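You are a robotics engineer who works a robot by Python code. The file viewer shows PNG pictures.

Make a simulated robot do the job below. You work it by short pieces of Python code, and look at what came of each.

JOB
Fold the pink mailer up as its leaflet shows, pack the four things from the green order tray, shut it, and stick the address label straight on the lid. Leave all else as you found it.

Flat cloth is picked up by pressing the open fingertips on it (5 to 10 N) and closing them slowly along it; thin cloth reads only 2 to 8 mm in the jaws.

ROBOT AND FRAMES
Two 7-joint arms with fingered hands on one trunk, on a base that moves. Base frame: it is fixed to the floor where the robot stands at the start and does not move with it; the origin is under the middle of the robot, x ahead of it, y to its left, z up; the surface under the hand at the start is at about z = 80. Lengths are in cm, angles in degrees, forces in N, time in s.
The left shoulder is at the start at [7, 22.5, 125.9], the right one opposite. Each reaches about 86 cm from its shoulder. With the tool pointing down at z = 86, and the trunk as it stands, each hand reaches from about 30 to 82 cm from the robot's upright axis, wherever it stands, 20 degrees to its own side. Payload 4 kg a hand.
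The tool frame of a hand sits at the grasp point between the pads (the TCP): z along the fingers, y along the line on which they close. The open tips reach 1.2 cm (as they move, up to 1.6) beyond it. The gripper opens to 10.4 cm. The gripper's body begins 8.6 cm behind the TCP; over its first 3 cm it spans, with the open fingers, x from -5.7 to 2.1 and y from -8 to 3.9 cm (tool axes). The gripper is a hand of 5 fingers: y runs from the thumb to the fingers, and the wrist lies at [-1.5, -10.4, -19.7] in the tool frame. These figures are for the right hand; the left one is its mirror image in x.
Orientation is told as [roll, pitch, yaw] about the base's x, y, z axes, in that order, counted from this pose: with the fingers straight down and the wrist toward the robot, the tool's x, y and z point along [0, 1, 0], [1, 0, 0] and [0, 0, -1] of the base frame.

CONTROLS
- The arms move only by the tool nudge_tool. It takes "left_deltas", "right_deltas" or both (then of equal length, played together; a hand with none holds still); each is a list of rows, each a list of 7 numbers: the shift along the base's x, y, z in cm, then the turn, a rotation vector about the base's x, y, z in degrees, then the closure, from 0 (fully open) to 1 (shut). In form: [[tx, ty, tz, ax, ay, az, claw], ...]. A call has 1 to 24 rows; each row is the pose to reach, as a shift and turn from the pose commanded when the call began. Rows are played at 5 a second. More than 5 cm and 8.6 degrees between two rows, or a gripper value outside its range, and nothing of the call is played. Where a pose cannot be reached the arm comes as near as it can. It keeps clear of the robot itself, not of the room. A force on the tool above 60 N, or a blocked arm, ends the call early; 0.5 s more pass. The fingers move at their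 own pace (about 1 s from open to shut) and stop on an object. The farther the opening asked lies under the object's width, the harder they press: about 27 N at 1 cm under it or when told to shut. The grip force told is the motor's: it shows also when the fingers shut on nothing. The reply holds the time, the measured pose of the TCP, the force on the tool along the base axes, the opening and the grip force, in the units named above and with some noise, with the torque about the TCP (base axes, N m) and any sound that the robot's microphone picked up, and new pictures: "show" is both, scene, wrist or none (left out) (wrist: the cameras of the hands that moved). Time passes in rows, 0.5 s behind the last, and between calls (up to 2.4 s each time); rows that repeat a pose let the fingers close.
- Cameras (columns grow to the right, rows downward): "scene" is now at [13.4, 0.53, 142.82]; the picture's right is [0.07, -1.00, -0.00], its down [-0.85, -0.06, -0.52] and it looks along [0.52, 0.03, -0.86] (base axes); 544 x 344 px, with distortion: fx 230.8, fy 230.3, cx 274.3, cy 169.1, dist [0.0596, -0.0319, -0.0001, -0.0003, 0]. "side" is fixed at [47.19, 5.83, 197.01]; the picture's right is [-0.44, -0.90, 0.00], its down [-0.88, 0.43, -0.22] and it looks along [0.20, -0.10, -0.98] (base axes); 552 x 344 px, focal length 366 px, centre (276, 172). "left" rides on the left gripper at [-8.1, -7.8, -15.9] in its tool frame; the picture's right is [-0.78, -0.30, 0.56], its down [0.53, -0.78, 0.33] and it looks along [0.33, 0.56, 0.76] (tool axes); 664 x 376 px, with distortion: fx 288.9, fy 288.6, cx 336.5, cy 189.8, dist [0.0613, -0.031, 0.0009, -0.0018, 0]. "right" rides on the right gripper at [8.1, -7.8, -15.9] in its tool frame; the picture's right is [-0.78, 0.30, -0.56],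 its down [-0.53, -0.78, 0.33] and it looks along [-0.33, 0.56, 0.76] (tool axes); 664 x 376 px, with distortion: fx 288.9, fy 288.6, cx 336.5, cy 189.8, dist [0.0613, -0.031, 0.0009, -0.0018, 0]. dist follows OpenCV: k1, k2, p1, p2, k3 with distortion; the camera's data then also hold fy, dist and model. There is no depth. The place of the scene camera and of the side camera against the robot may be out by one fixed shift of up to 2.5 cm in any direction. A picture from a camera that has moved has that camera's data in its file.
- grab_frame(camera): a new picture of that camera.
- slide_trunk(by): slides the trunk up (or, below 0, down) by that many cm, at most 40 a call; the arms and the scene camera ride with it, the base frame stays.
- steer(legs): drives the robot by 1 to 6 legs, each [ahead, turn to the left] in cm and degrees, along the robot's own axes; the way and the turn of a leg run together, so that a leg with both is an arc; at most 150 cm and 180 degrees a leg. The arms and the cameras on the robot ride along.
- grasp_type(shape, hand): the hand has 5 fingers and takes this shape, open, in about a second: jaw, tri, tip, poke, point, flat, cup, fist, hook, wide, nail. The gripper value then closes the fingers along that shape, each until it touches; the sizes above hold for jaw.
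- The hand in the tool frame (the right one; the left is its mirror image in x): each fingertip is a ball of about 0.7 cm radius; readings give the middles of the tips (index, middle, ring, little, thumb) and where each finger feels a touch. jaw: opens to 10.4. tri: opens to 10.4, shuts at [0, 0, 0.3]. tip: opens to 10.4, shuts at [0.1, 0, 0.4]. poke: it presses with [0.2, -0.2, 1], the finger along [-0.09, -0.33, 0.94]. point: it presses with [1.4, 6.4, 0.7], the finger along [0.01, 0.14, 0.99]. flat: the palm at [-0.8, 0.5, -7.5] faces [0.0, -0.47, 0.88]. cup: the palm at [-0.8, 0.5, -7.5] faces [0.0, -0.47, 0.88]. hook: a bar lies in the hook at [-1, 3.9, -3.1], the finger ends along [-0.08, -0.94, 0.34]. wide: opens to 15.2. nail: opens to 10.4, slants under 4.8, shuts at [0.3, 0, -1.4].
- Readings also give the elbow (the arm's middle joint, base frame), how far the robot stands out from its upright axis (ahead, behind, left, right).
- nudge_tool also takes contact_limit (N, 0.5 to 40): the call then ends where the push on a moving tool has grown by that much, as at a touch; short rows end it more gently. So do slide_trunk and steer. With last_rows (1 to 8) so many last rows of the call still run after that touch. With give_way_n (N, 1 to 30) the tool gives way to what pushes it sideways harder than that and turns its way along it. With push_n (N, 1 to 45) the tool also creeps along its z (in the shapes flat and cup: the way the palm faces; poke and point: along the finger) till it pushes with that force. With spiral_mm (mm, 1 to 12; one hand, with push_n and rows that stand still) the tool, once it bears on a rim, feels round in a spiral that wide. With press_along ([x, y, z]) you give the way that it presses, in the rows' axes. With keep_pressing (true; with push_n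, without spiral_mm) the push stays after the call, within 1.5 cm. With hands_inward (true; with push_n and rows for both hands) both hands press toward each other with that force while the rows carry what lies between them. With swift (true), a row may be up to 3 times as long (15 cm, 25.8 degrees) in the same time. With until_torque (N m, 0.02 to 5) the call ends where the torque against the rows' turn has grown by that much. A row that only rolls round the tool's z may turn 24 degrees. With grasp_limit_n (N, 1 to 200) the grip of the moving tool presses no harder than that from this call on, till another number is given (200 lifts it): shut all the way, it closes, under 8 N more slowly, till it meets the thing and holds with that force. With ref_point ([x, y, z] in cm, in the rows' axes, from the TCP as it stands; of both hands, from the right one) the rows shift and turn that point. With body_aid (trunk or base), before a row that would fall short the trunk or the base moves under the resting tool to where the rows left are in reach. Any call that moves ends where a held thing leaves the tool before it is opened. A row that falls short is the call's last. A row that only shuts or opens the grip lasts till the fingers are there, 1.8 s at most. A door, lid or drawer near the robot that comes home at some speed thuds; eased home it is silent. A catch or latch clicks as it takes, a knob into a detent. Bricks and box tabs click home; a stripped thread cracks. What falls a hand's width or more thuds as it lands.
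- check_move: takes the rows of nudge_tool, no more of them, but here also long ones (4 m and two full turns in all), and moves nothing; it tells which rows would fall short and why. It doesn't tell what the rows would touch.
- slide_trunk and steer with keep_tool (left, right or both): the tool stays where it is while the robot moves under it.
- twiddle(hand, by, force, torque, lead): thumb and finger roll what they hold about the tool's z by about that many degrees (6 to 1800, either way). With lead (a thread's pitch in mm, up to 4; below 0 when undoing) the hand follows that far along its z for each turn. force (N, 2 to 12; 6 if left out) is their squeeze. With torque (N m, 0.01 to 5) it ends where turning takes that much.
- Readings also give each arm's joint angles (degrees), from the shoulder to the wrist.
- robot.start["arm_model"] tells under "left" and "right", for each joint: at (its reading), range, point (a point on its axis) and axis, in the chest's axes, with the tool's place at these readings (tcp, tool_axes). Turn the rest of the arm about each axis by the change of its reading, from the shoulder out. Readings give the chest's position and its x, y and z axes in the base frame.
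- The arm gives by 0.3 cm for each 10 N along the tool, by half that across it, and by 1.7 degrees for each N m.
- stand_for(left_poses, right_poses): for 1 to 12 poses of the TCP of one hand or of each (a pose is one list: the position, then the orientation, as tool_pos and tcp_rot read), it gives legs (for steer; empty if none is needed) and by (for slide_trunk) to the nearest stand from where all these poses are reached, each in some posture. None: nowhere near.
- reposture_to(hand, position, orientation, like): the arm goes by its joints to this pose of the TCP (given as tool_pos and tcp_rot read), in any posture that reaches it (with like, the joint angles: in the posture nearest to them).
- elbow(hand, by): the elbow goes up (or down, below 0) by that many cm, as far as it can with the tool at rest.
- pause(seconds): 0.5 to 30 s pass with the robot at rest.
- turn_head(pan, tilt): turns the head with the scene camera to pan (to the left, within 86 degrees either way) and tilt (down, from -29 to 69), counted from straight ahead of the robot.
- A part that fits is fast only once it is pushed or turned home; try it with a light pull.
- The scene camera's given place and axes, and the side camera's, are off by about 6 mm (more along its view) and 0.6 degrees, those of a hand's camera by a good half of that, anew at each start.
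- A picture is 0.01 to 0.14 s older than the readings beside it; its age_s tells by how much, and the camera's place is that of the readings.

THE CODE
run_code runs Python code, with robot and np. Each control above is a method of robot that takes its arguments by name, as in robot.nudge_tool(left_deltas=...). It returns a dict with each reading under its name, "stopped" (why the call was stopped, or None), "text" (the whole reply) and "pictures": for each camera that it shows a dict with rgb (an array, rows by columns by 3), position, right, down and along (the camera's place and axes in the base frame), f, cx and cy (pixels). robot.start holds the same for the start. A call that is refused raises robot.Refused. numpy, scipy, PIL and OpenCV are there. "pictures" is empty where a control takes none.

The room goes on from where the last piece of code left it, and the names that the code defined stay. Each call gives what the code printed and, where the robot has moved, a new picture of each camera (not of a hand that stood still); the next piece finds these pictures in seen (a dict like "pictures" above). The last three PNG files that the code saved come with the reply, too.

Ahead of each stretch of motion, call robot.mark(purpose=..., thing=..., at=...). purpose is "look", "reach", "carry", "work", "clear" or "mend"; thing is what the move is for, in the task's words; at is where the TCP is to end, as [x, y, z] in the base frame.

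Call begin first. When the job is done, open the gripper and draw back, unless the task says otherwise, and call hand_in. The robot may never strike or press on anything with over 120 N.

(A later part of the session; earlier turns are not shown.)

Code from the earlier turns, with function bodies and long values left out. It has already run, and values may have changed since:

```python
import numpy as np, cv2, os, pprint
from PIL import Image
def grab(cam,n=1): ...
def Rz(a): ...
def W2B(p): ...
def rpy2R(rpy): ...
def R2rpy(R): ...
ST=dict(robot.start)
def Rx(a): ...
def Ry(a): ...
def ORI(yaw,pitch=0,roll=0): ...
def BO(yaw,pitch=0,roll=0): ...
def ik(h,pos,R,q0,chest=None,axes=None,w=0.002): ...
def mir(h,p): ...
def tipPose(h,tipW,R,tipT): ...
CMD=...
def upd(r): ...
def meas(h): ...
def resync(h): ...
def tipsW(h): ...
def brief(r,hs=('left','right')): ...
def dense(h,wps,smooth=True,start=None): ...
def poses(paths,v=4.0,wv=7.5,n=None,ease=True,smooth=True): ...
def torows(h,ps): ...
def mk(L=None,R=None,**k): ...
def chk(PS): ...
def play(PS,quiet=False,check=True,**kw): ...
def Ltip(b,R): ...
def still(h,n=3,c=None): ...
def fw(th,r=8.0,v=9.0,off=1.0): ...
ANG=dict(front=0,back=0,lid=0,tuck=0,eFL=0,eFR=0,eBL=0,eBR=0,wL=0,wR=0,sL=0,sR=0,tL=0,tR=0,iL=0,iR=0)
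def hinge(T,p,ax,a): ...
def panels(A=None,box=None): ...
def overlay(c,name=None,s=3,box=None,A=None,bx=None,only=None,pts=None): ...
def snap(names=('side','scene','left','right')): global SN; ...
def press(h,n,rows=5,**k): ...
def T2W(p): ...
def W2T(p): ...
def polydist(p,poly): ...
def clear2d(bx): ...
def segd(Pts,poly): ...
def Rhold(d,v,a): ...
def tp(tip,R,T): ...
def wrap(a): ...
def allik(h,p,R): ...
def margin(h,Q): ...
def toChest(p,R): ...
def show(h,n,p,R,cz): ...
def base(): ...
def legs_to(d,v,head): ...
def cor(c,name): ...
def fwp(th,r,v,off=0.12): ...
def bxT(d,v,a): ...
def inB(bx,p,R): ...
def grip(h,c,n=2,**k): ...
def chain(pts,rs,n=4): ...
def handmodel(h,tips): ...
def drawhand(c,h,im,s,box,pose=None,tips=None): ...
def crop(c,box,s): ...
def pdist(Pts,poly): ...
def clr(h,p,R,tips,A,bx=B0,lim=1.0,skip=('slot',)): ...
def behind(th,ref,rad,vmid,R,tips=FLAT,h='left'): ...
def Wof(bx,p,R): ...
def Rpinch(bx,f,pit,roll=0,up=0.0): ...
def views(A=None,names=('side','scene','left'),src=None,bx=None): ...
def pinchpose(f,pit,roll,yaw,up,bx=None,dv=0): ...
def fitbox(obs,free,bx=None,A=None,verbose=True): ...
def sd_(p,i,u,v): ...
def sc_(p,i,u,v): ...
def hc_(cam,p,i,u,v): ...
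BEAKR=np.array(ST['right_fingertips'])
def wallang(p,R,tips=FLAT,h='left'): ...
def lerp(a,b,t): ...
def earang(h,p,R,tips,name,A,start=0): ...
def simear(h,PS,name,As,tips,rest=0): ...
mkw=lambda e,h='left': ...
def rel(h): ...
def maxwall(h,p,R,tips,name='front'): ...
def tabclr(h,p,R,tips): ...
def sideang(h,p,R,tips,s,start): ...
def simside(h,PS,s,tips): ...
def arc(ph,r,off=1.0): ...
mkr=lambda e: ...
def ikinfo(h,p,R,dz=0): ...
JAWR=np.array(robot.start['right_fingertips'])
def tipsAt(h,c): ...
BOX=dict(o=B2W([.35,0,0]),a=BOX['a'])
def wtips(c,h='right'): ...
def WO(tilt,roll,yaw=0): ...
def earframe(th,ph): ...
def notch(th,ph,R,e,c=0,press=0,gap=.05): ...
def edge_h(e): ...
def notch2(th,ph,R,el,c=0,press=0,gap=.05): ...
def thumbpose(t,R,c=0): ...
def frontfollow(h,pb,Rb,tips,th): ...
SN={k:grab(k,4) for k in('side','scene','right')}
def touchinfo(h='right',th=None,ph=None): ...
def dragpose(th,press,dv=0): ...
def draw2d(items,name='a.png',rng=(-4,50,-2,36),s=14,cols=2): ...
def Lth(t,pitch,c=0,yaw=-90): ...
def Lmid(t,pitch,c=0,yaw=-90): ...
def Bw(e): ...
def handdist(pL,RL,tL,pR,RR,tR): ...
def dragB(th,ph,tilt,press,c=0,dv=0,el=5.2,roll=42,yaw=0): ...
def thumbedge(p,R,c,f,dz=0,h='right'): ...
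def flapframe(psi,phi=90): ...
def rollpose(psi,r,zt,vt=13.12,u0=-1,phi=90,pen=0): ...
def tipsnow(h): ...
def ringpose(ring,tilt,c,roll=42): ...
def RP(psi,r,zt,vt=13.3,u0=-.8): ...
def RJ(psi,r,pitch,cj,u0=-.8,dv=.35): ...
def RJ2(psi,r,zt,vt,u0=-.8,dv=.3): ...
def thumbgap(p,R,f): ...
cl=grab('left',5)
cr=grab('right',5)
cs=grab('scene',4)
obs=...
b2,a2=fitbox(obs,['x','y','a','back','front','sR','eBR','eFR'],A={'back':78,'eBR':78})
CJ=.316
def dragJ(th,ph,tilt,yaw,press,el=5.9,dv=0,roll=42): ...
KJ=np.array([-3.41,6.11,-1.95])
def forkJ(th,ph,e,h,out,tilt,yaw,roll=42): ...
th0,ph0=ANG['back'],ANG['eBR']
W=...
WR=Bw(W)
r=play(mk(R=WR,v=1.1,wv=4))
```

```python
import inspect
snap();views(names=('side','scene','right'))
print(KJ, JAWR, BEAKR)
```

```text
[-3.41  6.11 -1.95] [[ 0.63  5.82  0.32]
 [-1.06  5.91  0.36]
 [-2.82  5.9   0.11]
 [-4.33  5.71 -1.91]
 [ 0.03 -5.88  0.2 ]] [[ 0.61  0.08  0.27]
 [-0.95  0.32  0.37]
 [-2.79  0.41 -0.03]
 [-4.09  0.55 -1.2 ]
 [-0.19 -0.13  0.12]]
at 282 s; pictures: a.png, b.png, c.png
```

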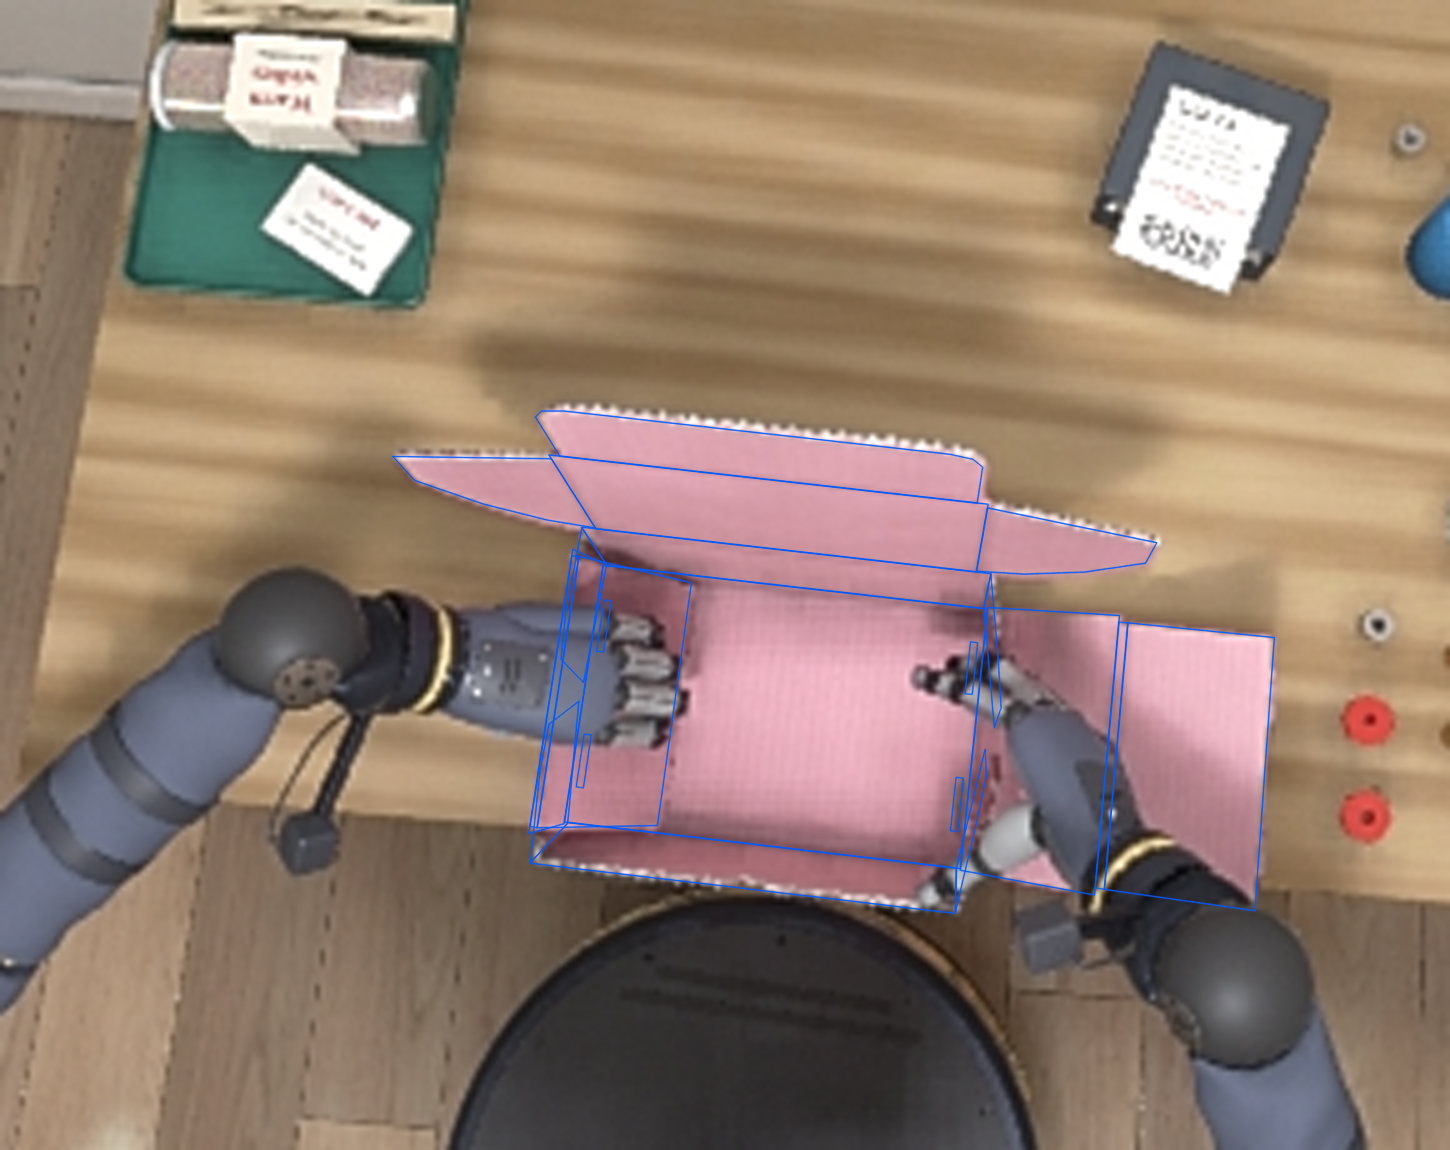

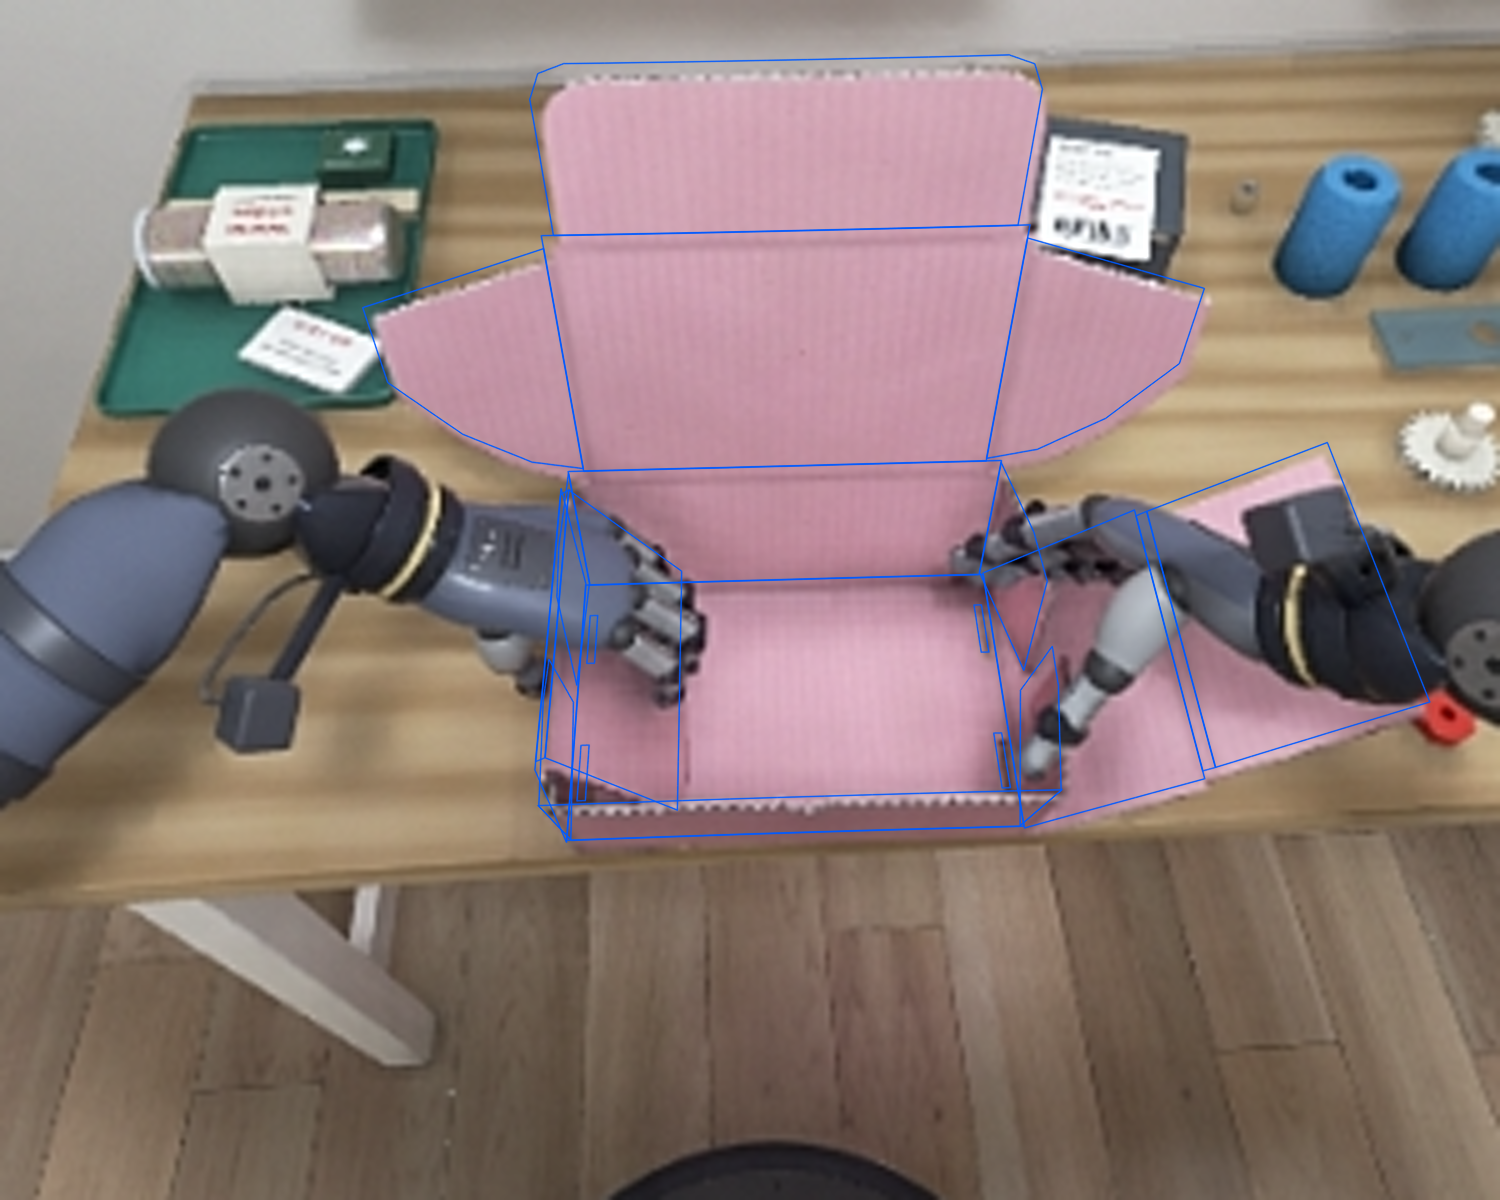

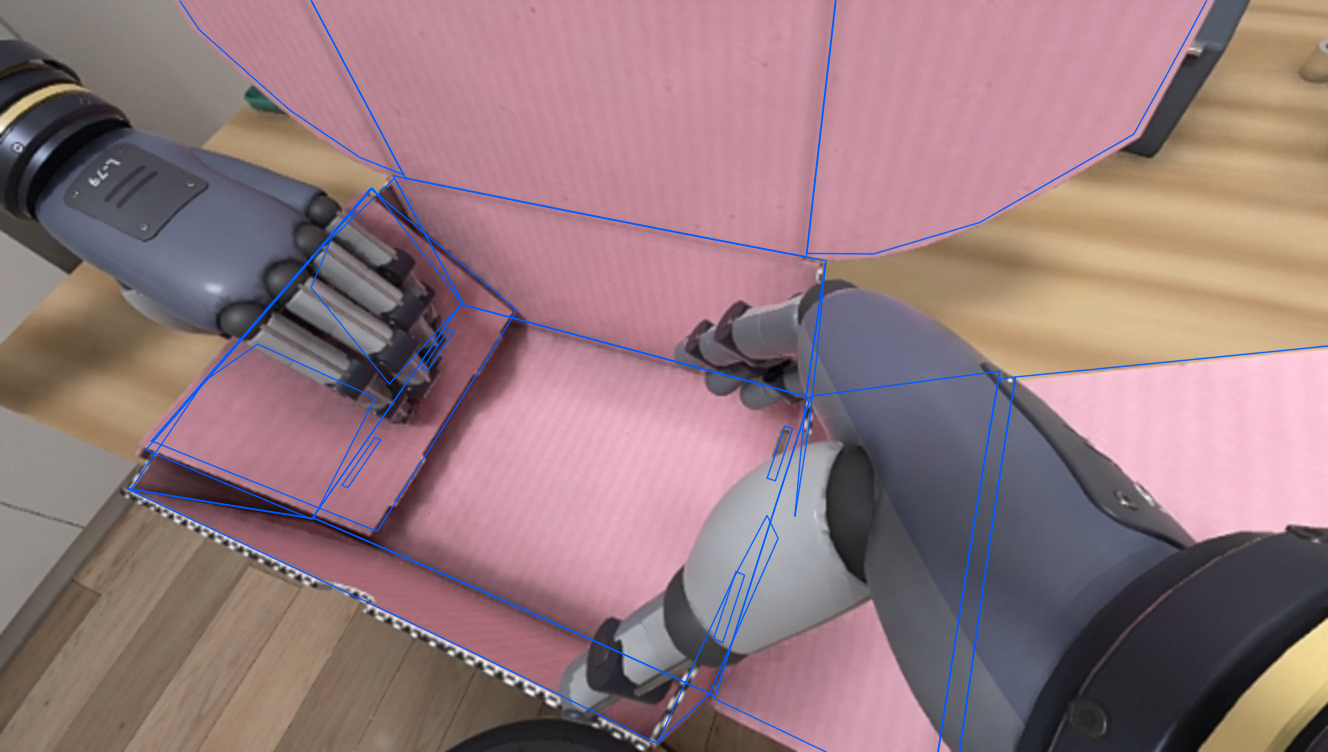

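```python
print(rel('left')[0],rel('right')[0],CMD['left'][2],CMD['right'][2])
print([ (h,W2B(CMD[h][0]).round(2)) for h in CMD])
print((Rz(-BOX['a'])@(tipsnow('left')-BOX['o']).T).T.round(2))
print((Rz(-BOX['a'])@(tipsnow('right')-BOX['o']).T).T.round(2))
for a in [(81.7,79.2,5.9,8.85,.05,-8,6),(86,84,5.9,8.8,0,-7,7),(91,89,5.9,8.8,0,-6,8),(91,89,5.9,8.8,0,0,8),(91,89,5.9,8.8,0,3,8),(91,89,5.9,8.8,0,7,4),(91,89,5.9,8.8,0,12,-1),(91,89,5.9,8.8,0,14,-3)]:
    p,R,c=forkJ(*a);T=JAWR@R.T+p
    print(a,p.round(2),'thumb',T[4].round(2),'gap',[round(thumbgap(p,R,f),2) for f in(80.2,84,88)],clr('right',p,R,JAWR,{'back':a[0],'eBR':a[1]},lim=.6), ikinfo('right',*inB(BOX,p,R)))
```

```text
[-0.91 10.22  4.68] [ -2.87 -10.02  11.51] 1 0.0
[('left', array([-0.96, 10.23,  4.66])), ('right', array([-2.85, -9.96, 11.37]))]
[[-1.65  7.08  4.78]
 [ 0.07  7.01  4.89]
 [ 1.73  7.2   5.2 ]
 [ 3.3   7.61  6.31]
 [-0.78 12.91  3.94]]
[[  2.81  -8.77  10.88]
 [  2.9  -10.06   9.66]
 [  2.84 -11.4    8.99]
 [  3.14 -14.09   9.21]
 [ -8.78 -10.45  12.22]]
(81.7, 79.2, 5.9, 8.85, 0.05, -8, 6) [-2.85 -9.96 11.37] thumb [ -8.68 -10.41  12.06] gap [np.float64(1.32), np.float64(1.07), np.float64(1.1)] {'eBR': (-0.5, 'ring')} ([-2, 0, 8, 126, 41, -95, 16], 17)
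(86, 84, 5.9, 8.8, 0, -7, 7) [-3.73 -9.53 10.86] thumb [ -9.55 -10.09  11.45] gap [np.float64(0.54), np.float64(0.66), np.float64(1.09)] {'front': (0.4, 'thumb'), 'eBR': (-0.5, 'ring')} ([-4, 0, 8, 127, 42, -93, 14], 17)
(91, 89, 5.9, 8.8, 0, -6, 8) [-4.62 -9.13 10.26] thumb [-10.44  -9.8   10.75] gap [np.float64(0.38), np.float64(0.83), np.float64(1.34)] {'front': (0.3, 'thumb'), 'eBR': (-0.5, 'ring')} ([-7, -1, 8, 128, 42, -92, 12], 16)
(91, 89, 5.9, 8.8, 0, 0, 8) [-4.74 -9.15  9.63] thumb [-10.58  -9.82   9.5 ] gap [np.float64(-0.19), np.float64(0.31), np.float64(0.87)] {'front': (-0.3, 'thumb'), 'eFR': (0.6, 'thumb'), 'eBR': (-0.5, 'ring')} ([-11, -1, 8, 128, 45, -84, 6], 16)
(91, 89, 5.9, 8.8, 0, 3, 8) [-4.77 -9.16  9.31] thumb [-10.6   -9.82   8.87] gap [np.float64(-0.44), np.float64(0.09), np.float64(0.68)] {'front': (-0.5, 'thumb'), 'eFR': (0.1, 'thumb'), 'eBR': (-0.5, 'ring')} ([-13, -1, 8, 128, 47, -81, 3], 16)
(91, 89, 5.9, 8.8, 0, 7, 4) [-4.57 -8.7   8.88] thumb [-10.39  -8.95   8.03] gap [np.float64(-0.79), np.float64(-0.22), np.float64(0.4)] {'front': (-0.8, 'thumb'), 'eFR': (0.3, 'thumb'), 'eBR': (-0.5, 'ring')} ([-17, -2, 7, 129, 45, -72, 1], 15)
(91, 89, 5.9, 8.8, 0, 12, -1) [-4.23 -8.16  8.34] thumb [-9.95 -7.9   6.99] gap [np.float64(-1.02), np.float64(-0.62), np.float64(-0.08)] {'front': (-1.1, 'thumb'), 'eFR': (0.2, 'thumb'), 'eBR': (-0.5, 'ring')} ([-22, -3, 4, 129, 43, -61, -1], 14)
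(91, 89, 5.9, 8.8, 0, 14, -3) [-4.07 -7.95  8.13] thumb [-9.73 -7.5   6.58] gap [np.float64(-1.01), np.float64(-0.84), np.float64(-0.28)] {'front': (-1.1, 'thumb'), 'eFR': (0.1, 'thumb'), 'eBR': (-0.5, 'ring')} ([-24, 0, 1, 129, 42, -53, 1], 14)
at 282 s; pictures: none, as the robot has not moved
```

```python
pL=(np.array([-.9,9.35,4.75]),ORI(-90,9),.33)
robot.mark(purpose='mend',thing='left inner flap of the pink mailer',at=inB(BOX,pL[0],pL[1])[0].tolist())
r=play(mk(L=Bw([pL]),v=.5,ease=False),grasp_limit_n=200)
print((Rz(-BOX['a'])@(tipsnow('left')-BOX['o']).T).T.round(2));touchinfo('right',81.7,79.2)
if not r['stopped']:
    e=[forkJ(86,84,5.9,8.8,0,-7.5,7),forkJ(91,89,5.9,8.8,0,-6,8)]
    robot.mark(purpose='work',thing='back wall of the pink mailer',at=inB(BOX,*e[-1][:2])[0].tolist())
    r=play(mk(R=Bw(e),v=.5));touchinfo('right',91,89)
snap();views({'back':90,'eBR':88,'iL':84},names=('side','scene','right'))
```

```text
3 rows: every row is in reach
 > left_touch: [-, [1.11, 3.43, 0.7], -, -, -]
 > right_touch: [-, -, [-3.41, 6.22, -2.02], [-4.15, 5.79, -1.69], -]
 > left joints allow a turn about the tool's z of: [160.0, -140.0]
left pos [56.43, 22.06, 85.11] B [-0.9  9.4  5. ] rot [0.0, -9.1, -122.2] F [-0.3, 0.3, 1.1] w 6.1 g 0.0 q [23, 36, -39, 106, 77, -68, -51]
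[[-1.53  5.45  5.21]
 [ 0.21  5.57  5.28]
 [ 1.82  5.77  5.57]
 [ 3.42  6.02  6.63]
 [-0.99 13.05  4.08]]
ring [-3.41, 6.22, -2.02] box [  3.52 -13.2    9.72] (' ear e,h,out', array([5.84, 8.88, 0.11]))
little [-4.15, 5.79, -1.69] box [  3.03 -13.58   9.04] (' ear e,h,out', array([6.3 , 8.14, 0.41]))
F box [-0.4  0.1  3.8]
6 rows: every row is in reach
 > left_touch: [[-0.58, 3.64, 0.67], -, -, -, -]
 > right_touch: [-, -, [-3.45, 6.2, -2.02], [-3.99, 5.99, -1.8], -]
 > right joints allow a turn about the tool's z of: [120.0, -210.0]
right pos [43.44, 8.39, 90.68] B [-4.6 -9.1 10.5] rot [42.0, 5.6, -24.8] F [0.6, -0.1, 6.3] w 10.14 g 0.1 q [-6, 31, -11, 128, 52, -66, 36]
ring [-3.45, 6.2, -2.02] box [  1.98 -12.13   9.12] (' ear e,h,out', array([5.77, 9.12, 0.03]))
little [-3.99, 5.99, -1.8] box [  1.75 -12.42   8.62] (' ear e,h,out', array([6.  , 8.63, 0.31]))
F box [0.6 0.2 6.3]
at 285 s; pictures: scene, right, left, side, a.png, b.png, c.png
```

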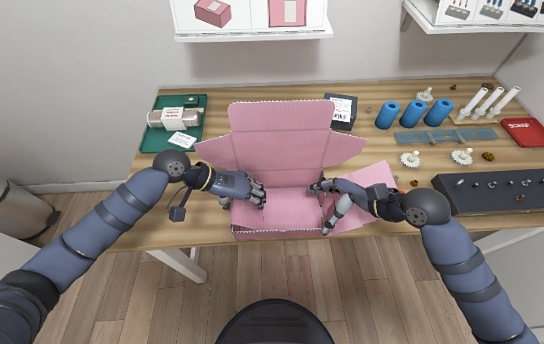

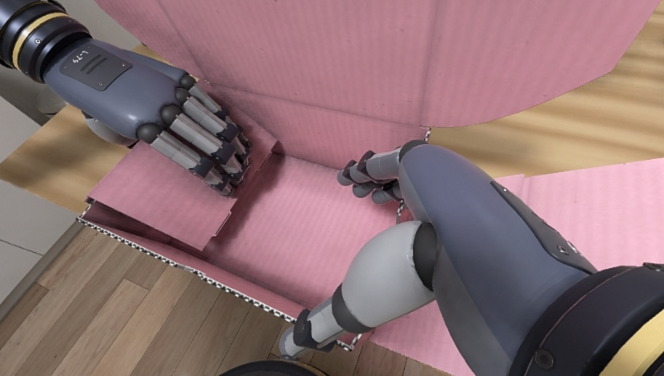

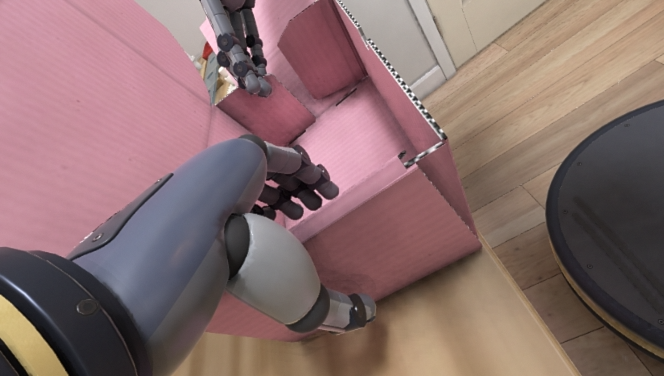

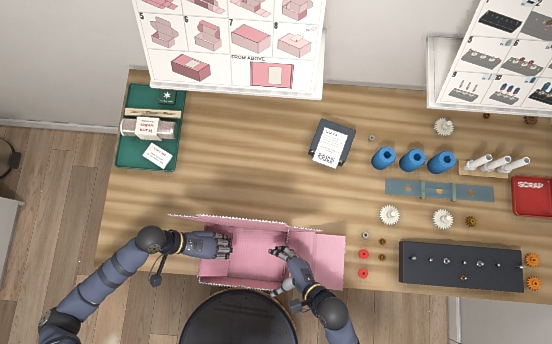

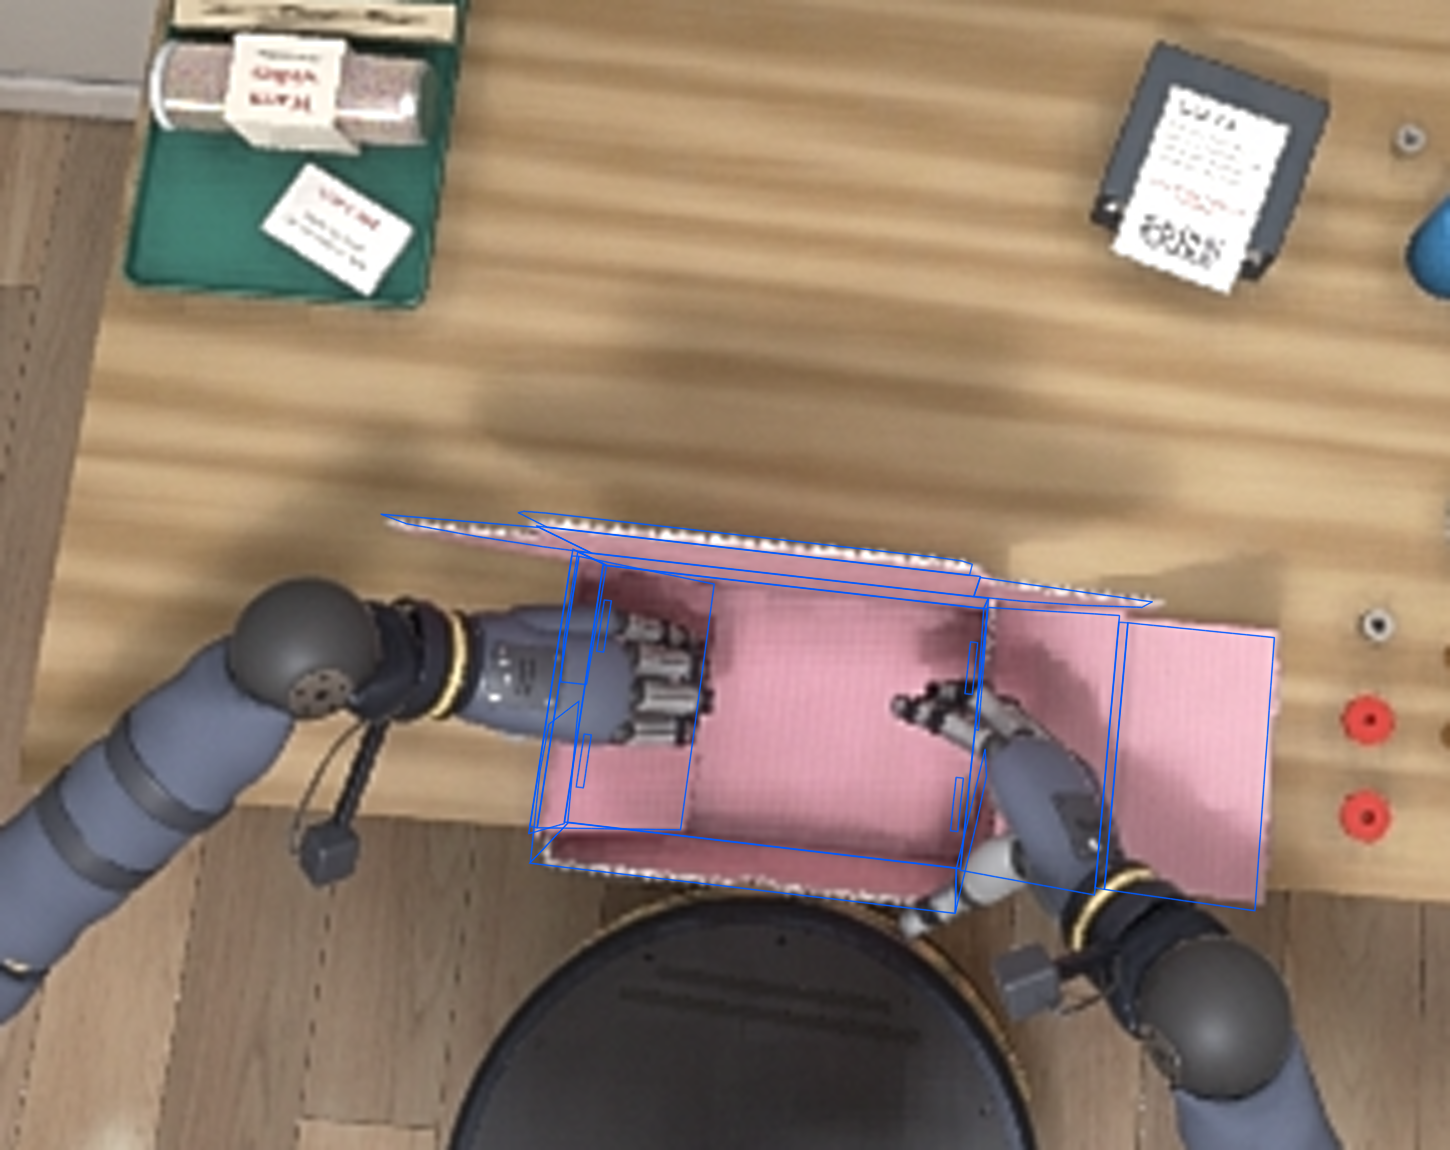

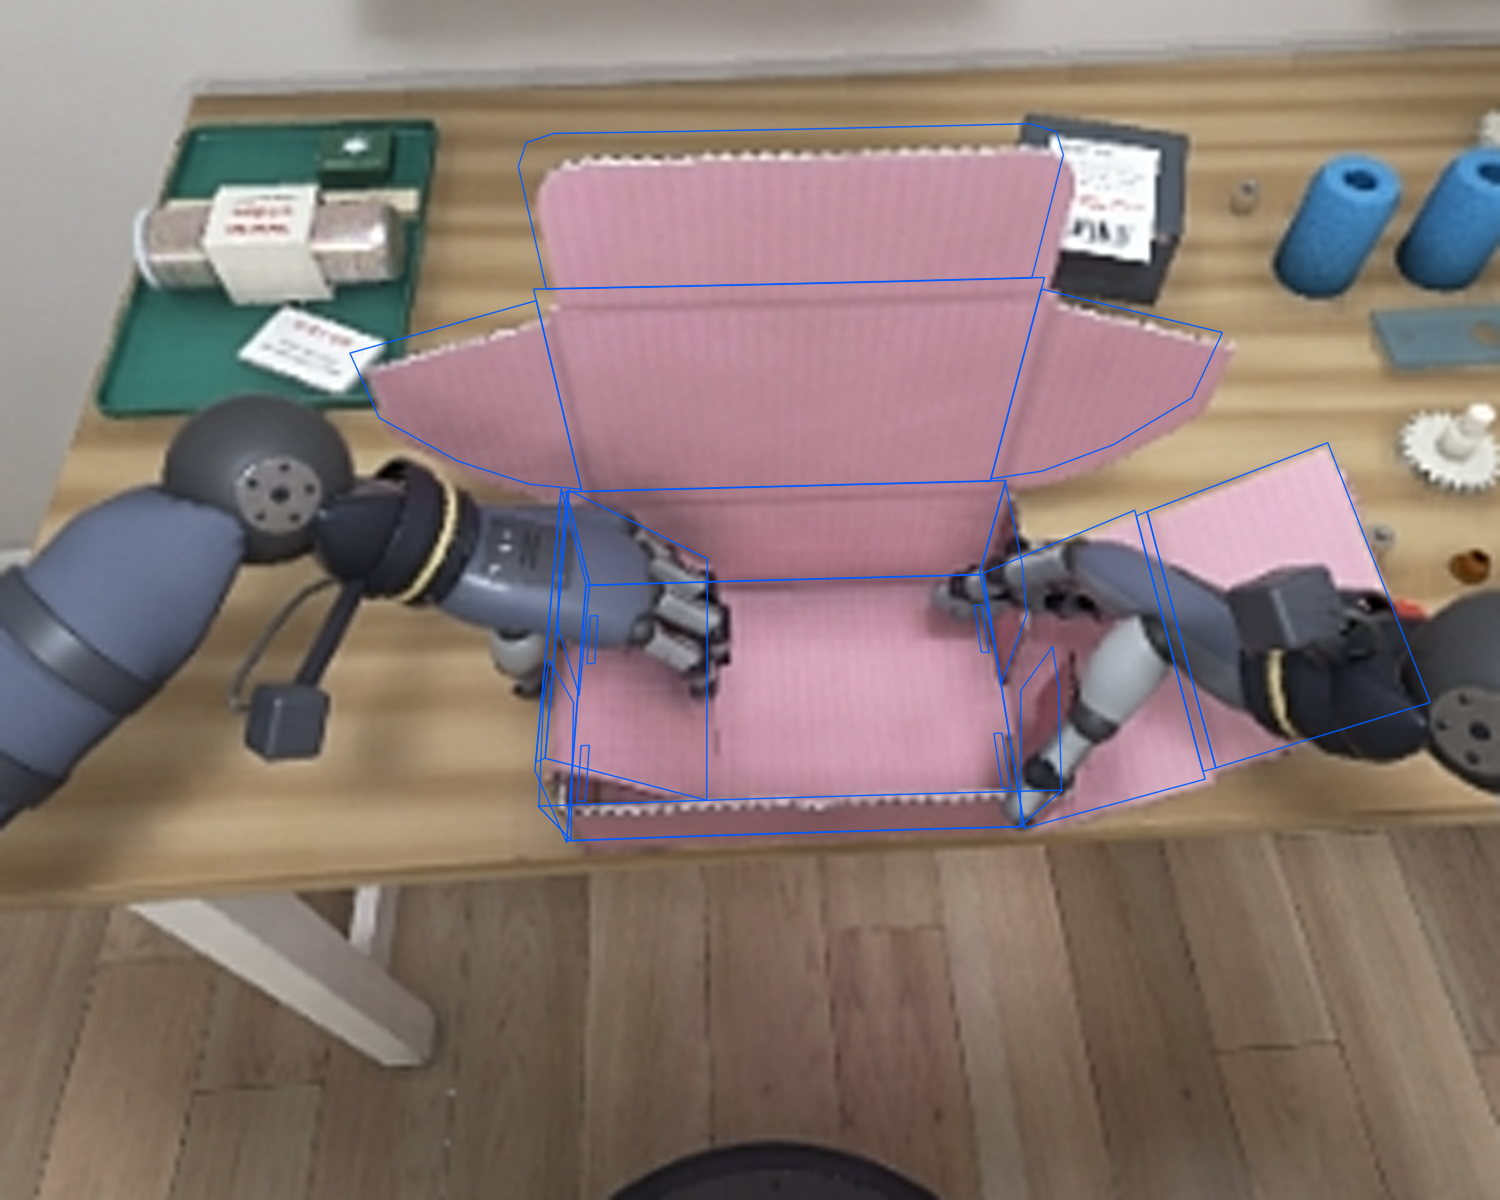

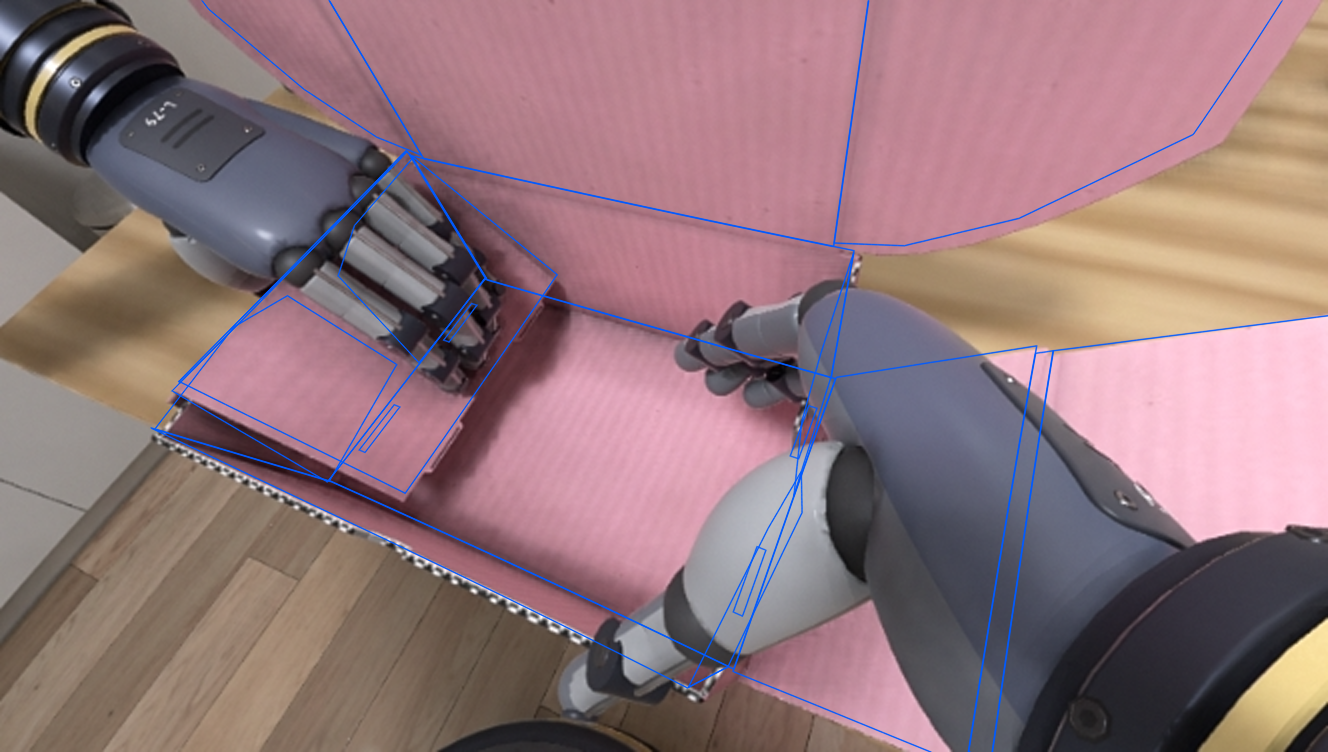

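```python
ANG.update(back=90.5,eBR=88,iL=84)
obs=[sd_('iR',1,1266,903),sd_('iR',2,1281,632),sd_('front',2,540,867),sd_('wR',4,1167,601),sd_('wL',4,395,521),hc_('right','front',2,156,436),hc_('right','front',3,702,699),hc_('right','back',3,862,256),hc_('right','iL',1,405,502),hc_('right','iL',2,556,280)]
b,a=fitbox(obs,['x','y','a','front','back','sR','iL'])
print(W2B(b['o']),b['a']-BOX['a'])
overlay(cor(SN['left'],'left'),'a.png',s=2,A=a,bx=b);overlay(cor(SN['right'],'right'),'b.png',s=2,A=a,bx=b)
```

```text
T [  7.83 -46.84   0.15] yaw-TA -1.4 {} {'front': np.float64(79.6), 'back': np.float64(90.3), 'sR': np.float64(40.9), 'iL': np.float64(90.3)} res [0.2 0.1 0.1 0.3 0.3 0.1 0.2 0.2 0.3 0.1]
[-0.01 -0.56  0.  ] 0.5337635688053872
at 285 s; pictures: a.png, b.png
```

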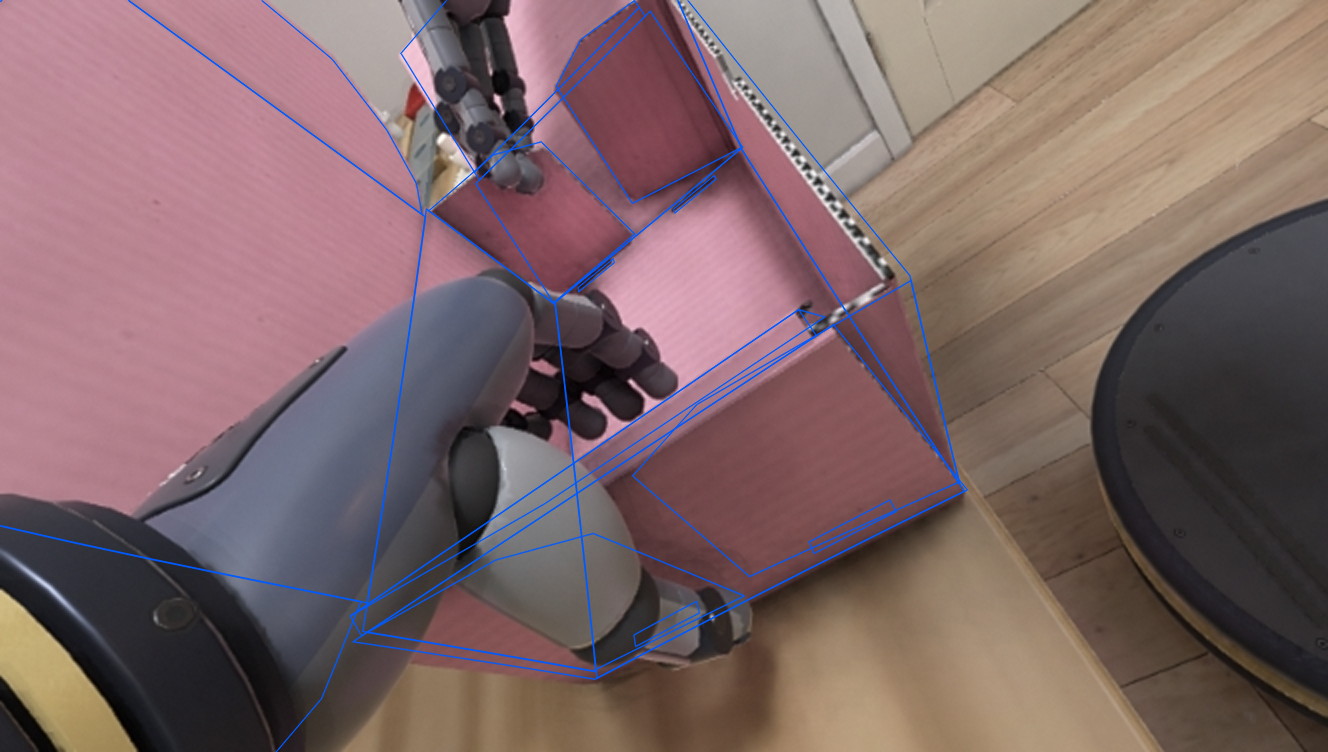

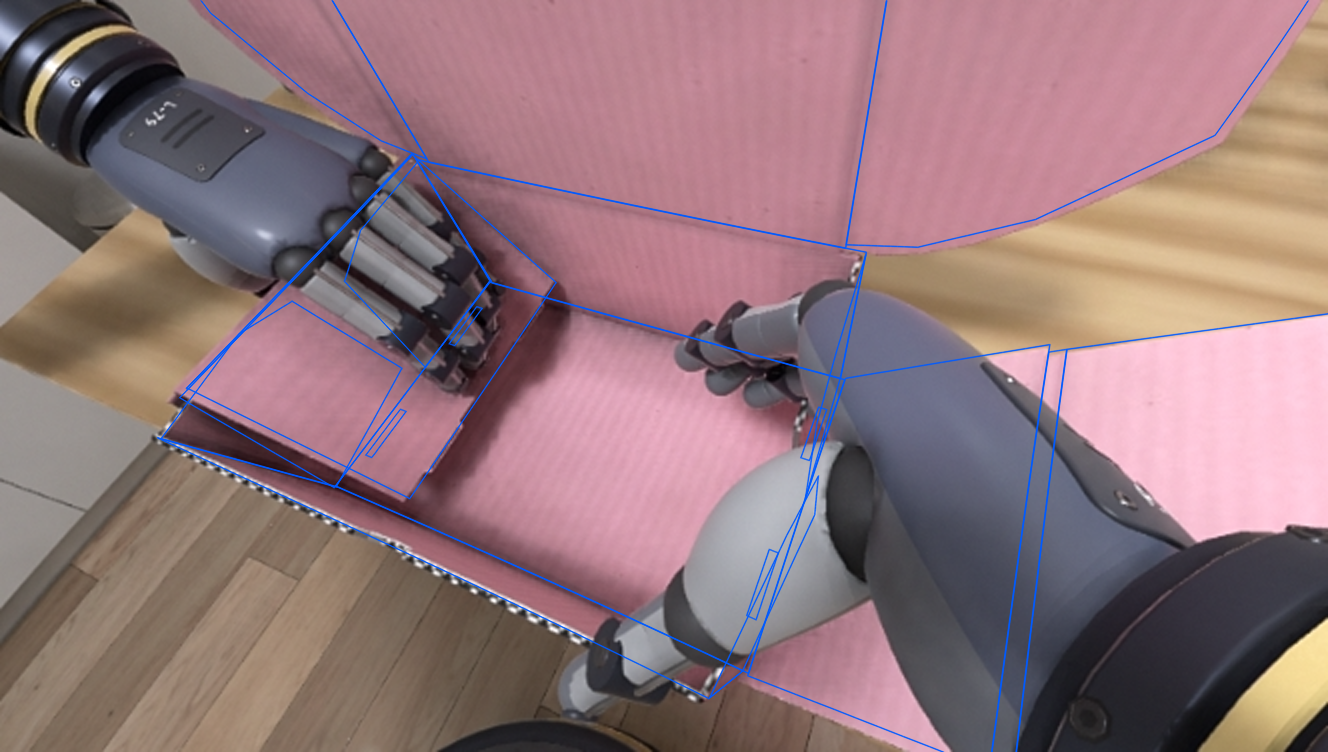

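```python
BOX.update(b);ANG.update(a)
p,R=CMD['right'][:2];pb=W2B(p);Rb=Rz(-BOX['a'])@R;K0=pb+Rb@KJ;print(K0)
def fk(K,tilt,yaw,roll=42):
    R=WO(tilt,roll,yaw);return (np.array(K)-R@KJ,R,0)
K1=K0+[0,-.1,0]
e=[fk(K0,-1,8),fk(K1,3,7),fk(K1,7,4),fk(K1+[.05,0,0],10,1)]
for p,R,c in e: print(p.round(2),(JAWR@R.T+p)[4].round(2),[round(thumbgap(p,R,f),2) for f in(80,84,88)])
robot.mark(purpose='work',thing='front wall of the pink mailer',at=inB(BOX,*e[-1][:2])[0].tolist())
r=play(mk(R=Bw(e),v=.6,wv=2.5));touchinfo('right',91,91)
snap();views({'front':86},names=('side','left','right'))
```

```text
[  1.75 -11.56   8.8 ]
[-4.82 -8.6   9.73] [-10.67  -9.27   9.71] [np.float64(-0.05), np.float64(0.47), np.float64(1.03)]
[-4.82 -8.6   9.31] [-10.66  -9.16   8.87] [np.float64(-0.4), np.float64(0.16), np.float64(0.75)]
[-4.67 -8.26  8.88] [-10.49  -8.51   8.03] [np.float64(-0.72), np.float64(-0.13), np.float64(0.5)]
[-4.43 -7.93  8.55] [-10.2   -7.87   7.41] [np.float64(-0.98), np.float64(-0.37), np.float64(0.16)]
9 rows: every row is in reach
 > left_touch: [[-0.64, 3.66, 0.8], -, -, -, -]
 > right_touch: [-, -, [-3.38, 6.06, -1.82], [-3.97, 5.83, -1.61], [0.02, -4.05, -2.68]]
 > right joints allow a turn about the tool's z of: [70.0, -20.0]
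right pos [44.0, 8.8, 88.98] B [-4.4 -7.8  8.8] rot [41.8, -10.1, -30.8] F [-3.1, 1.3, 6.4] w 9.7 g 0.2 q [-19, 26, -10, 129, 42, -45, 25]
ring [-3.38, 6.06, -1.82] box [  1.8  -11.43   9.01] (' ear e,h,out', array([ 5.95,  9.02, -0.47]))
little [-3.97, 5.83, -1.61] box [  1.68 -11.73   8.43] (' ear e,h,out', array([ 6.08,  8.44, -0.17]))
thumb [0.02, -4.05, -2.68] box [-8.69 -9.66 10.1 ] (' ear e,h,out', array([16.46, 10.29, -2.06]))
F box [-3.3 -0.5  6.4]
at 288 s; pictures: scene, right, side, a.png, b.png, c.png
```

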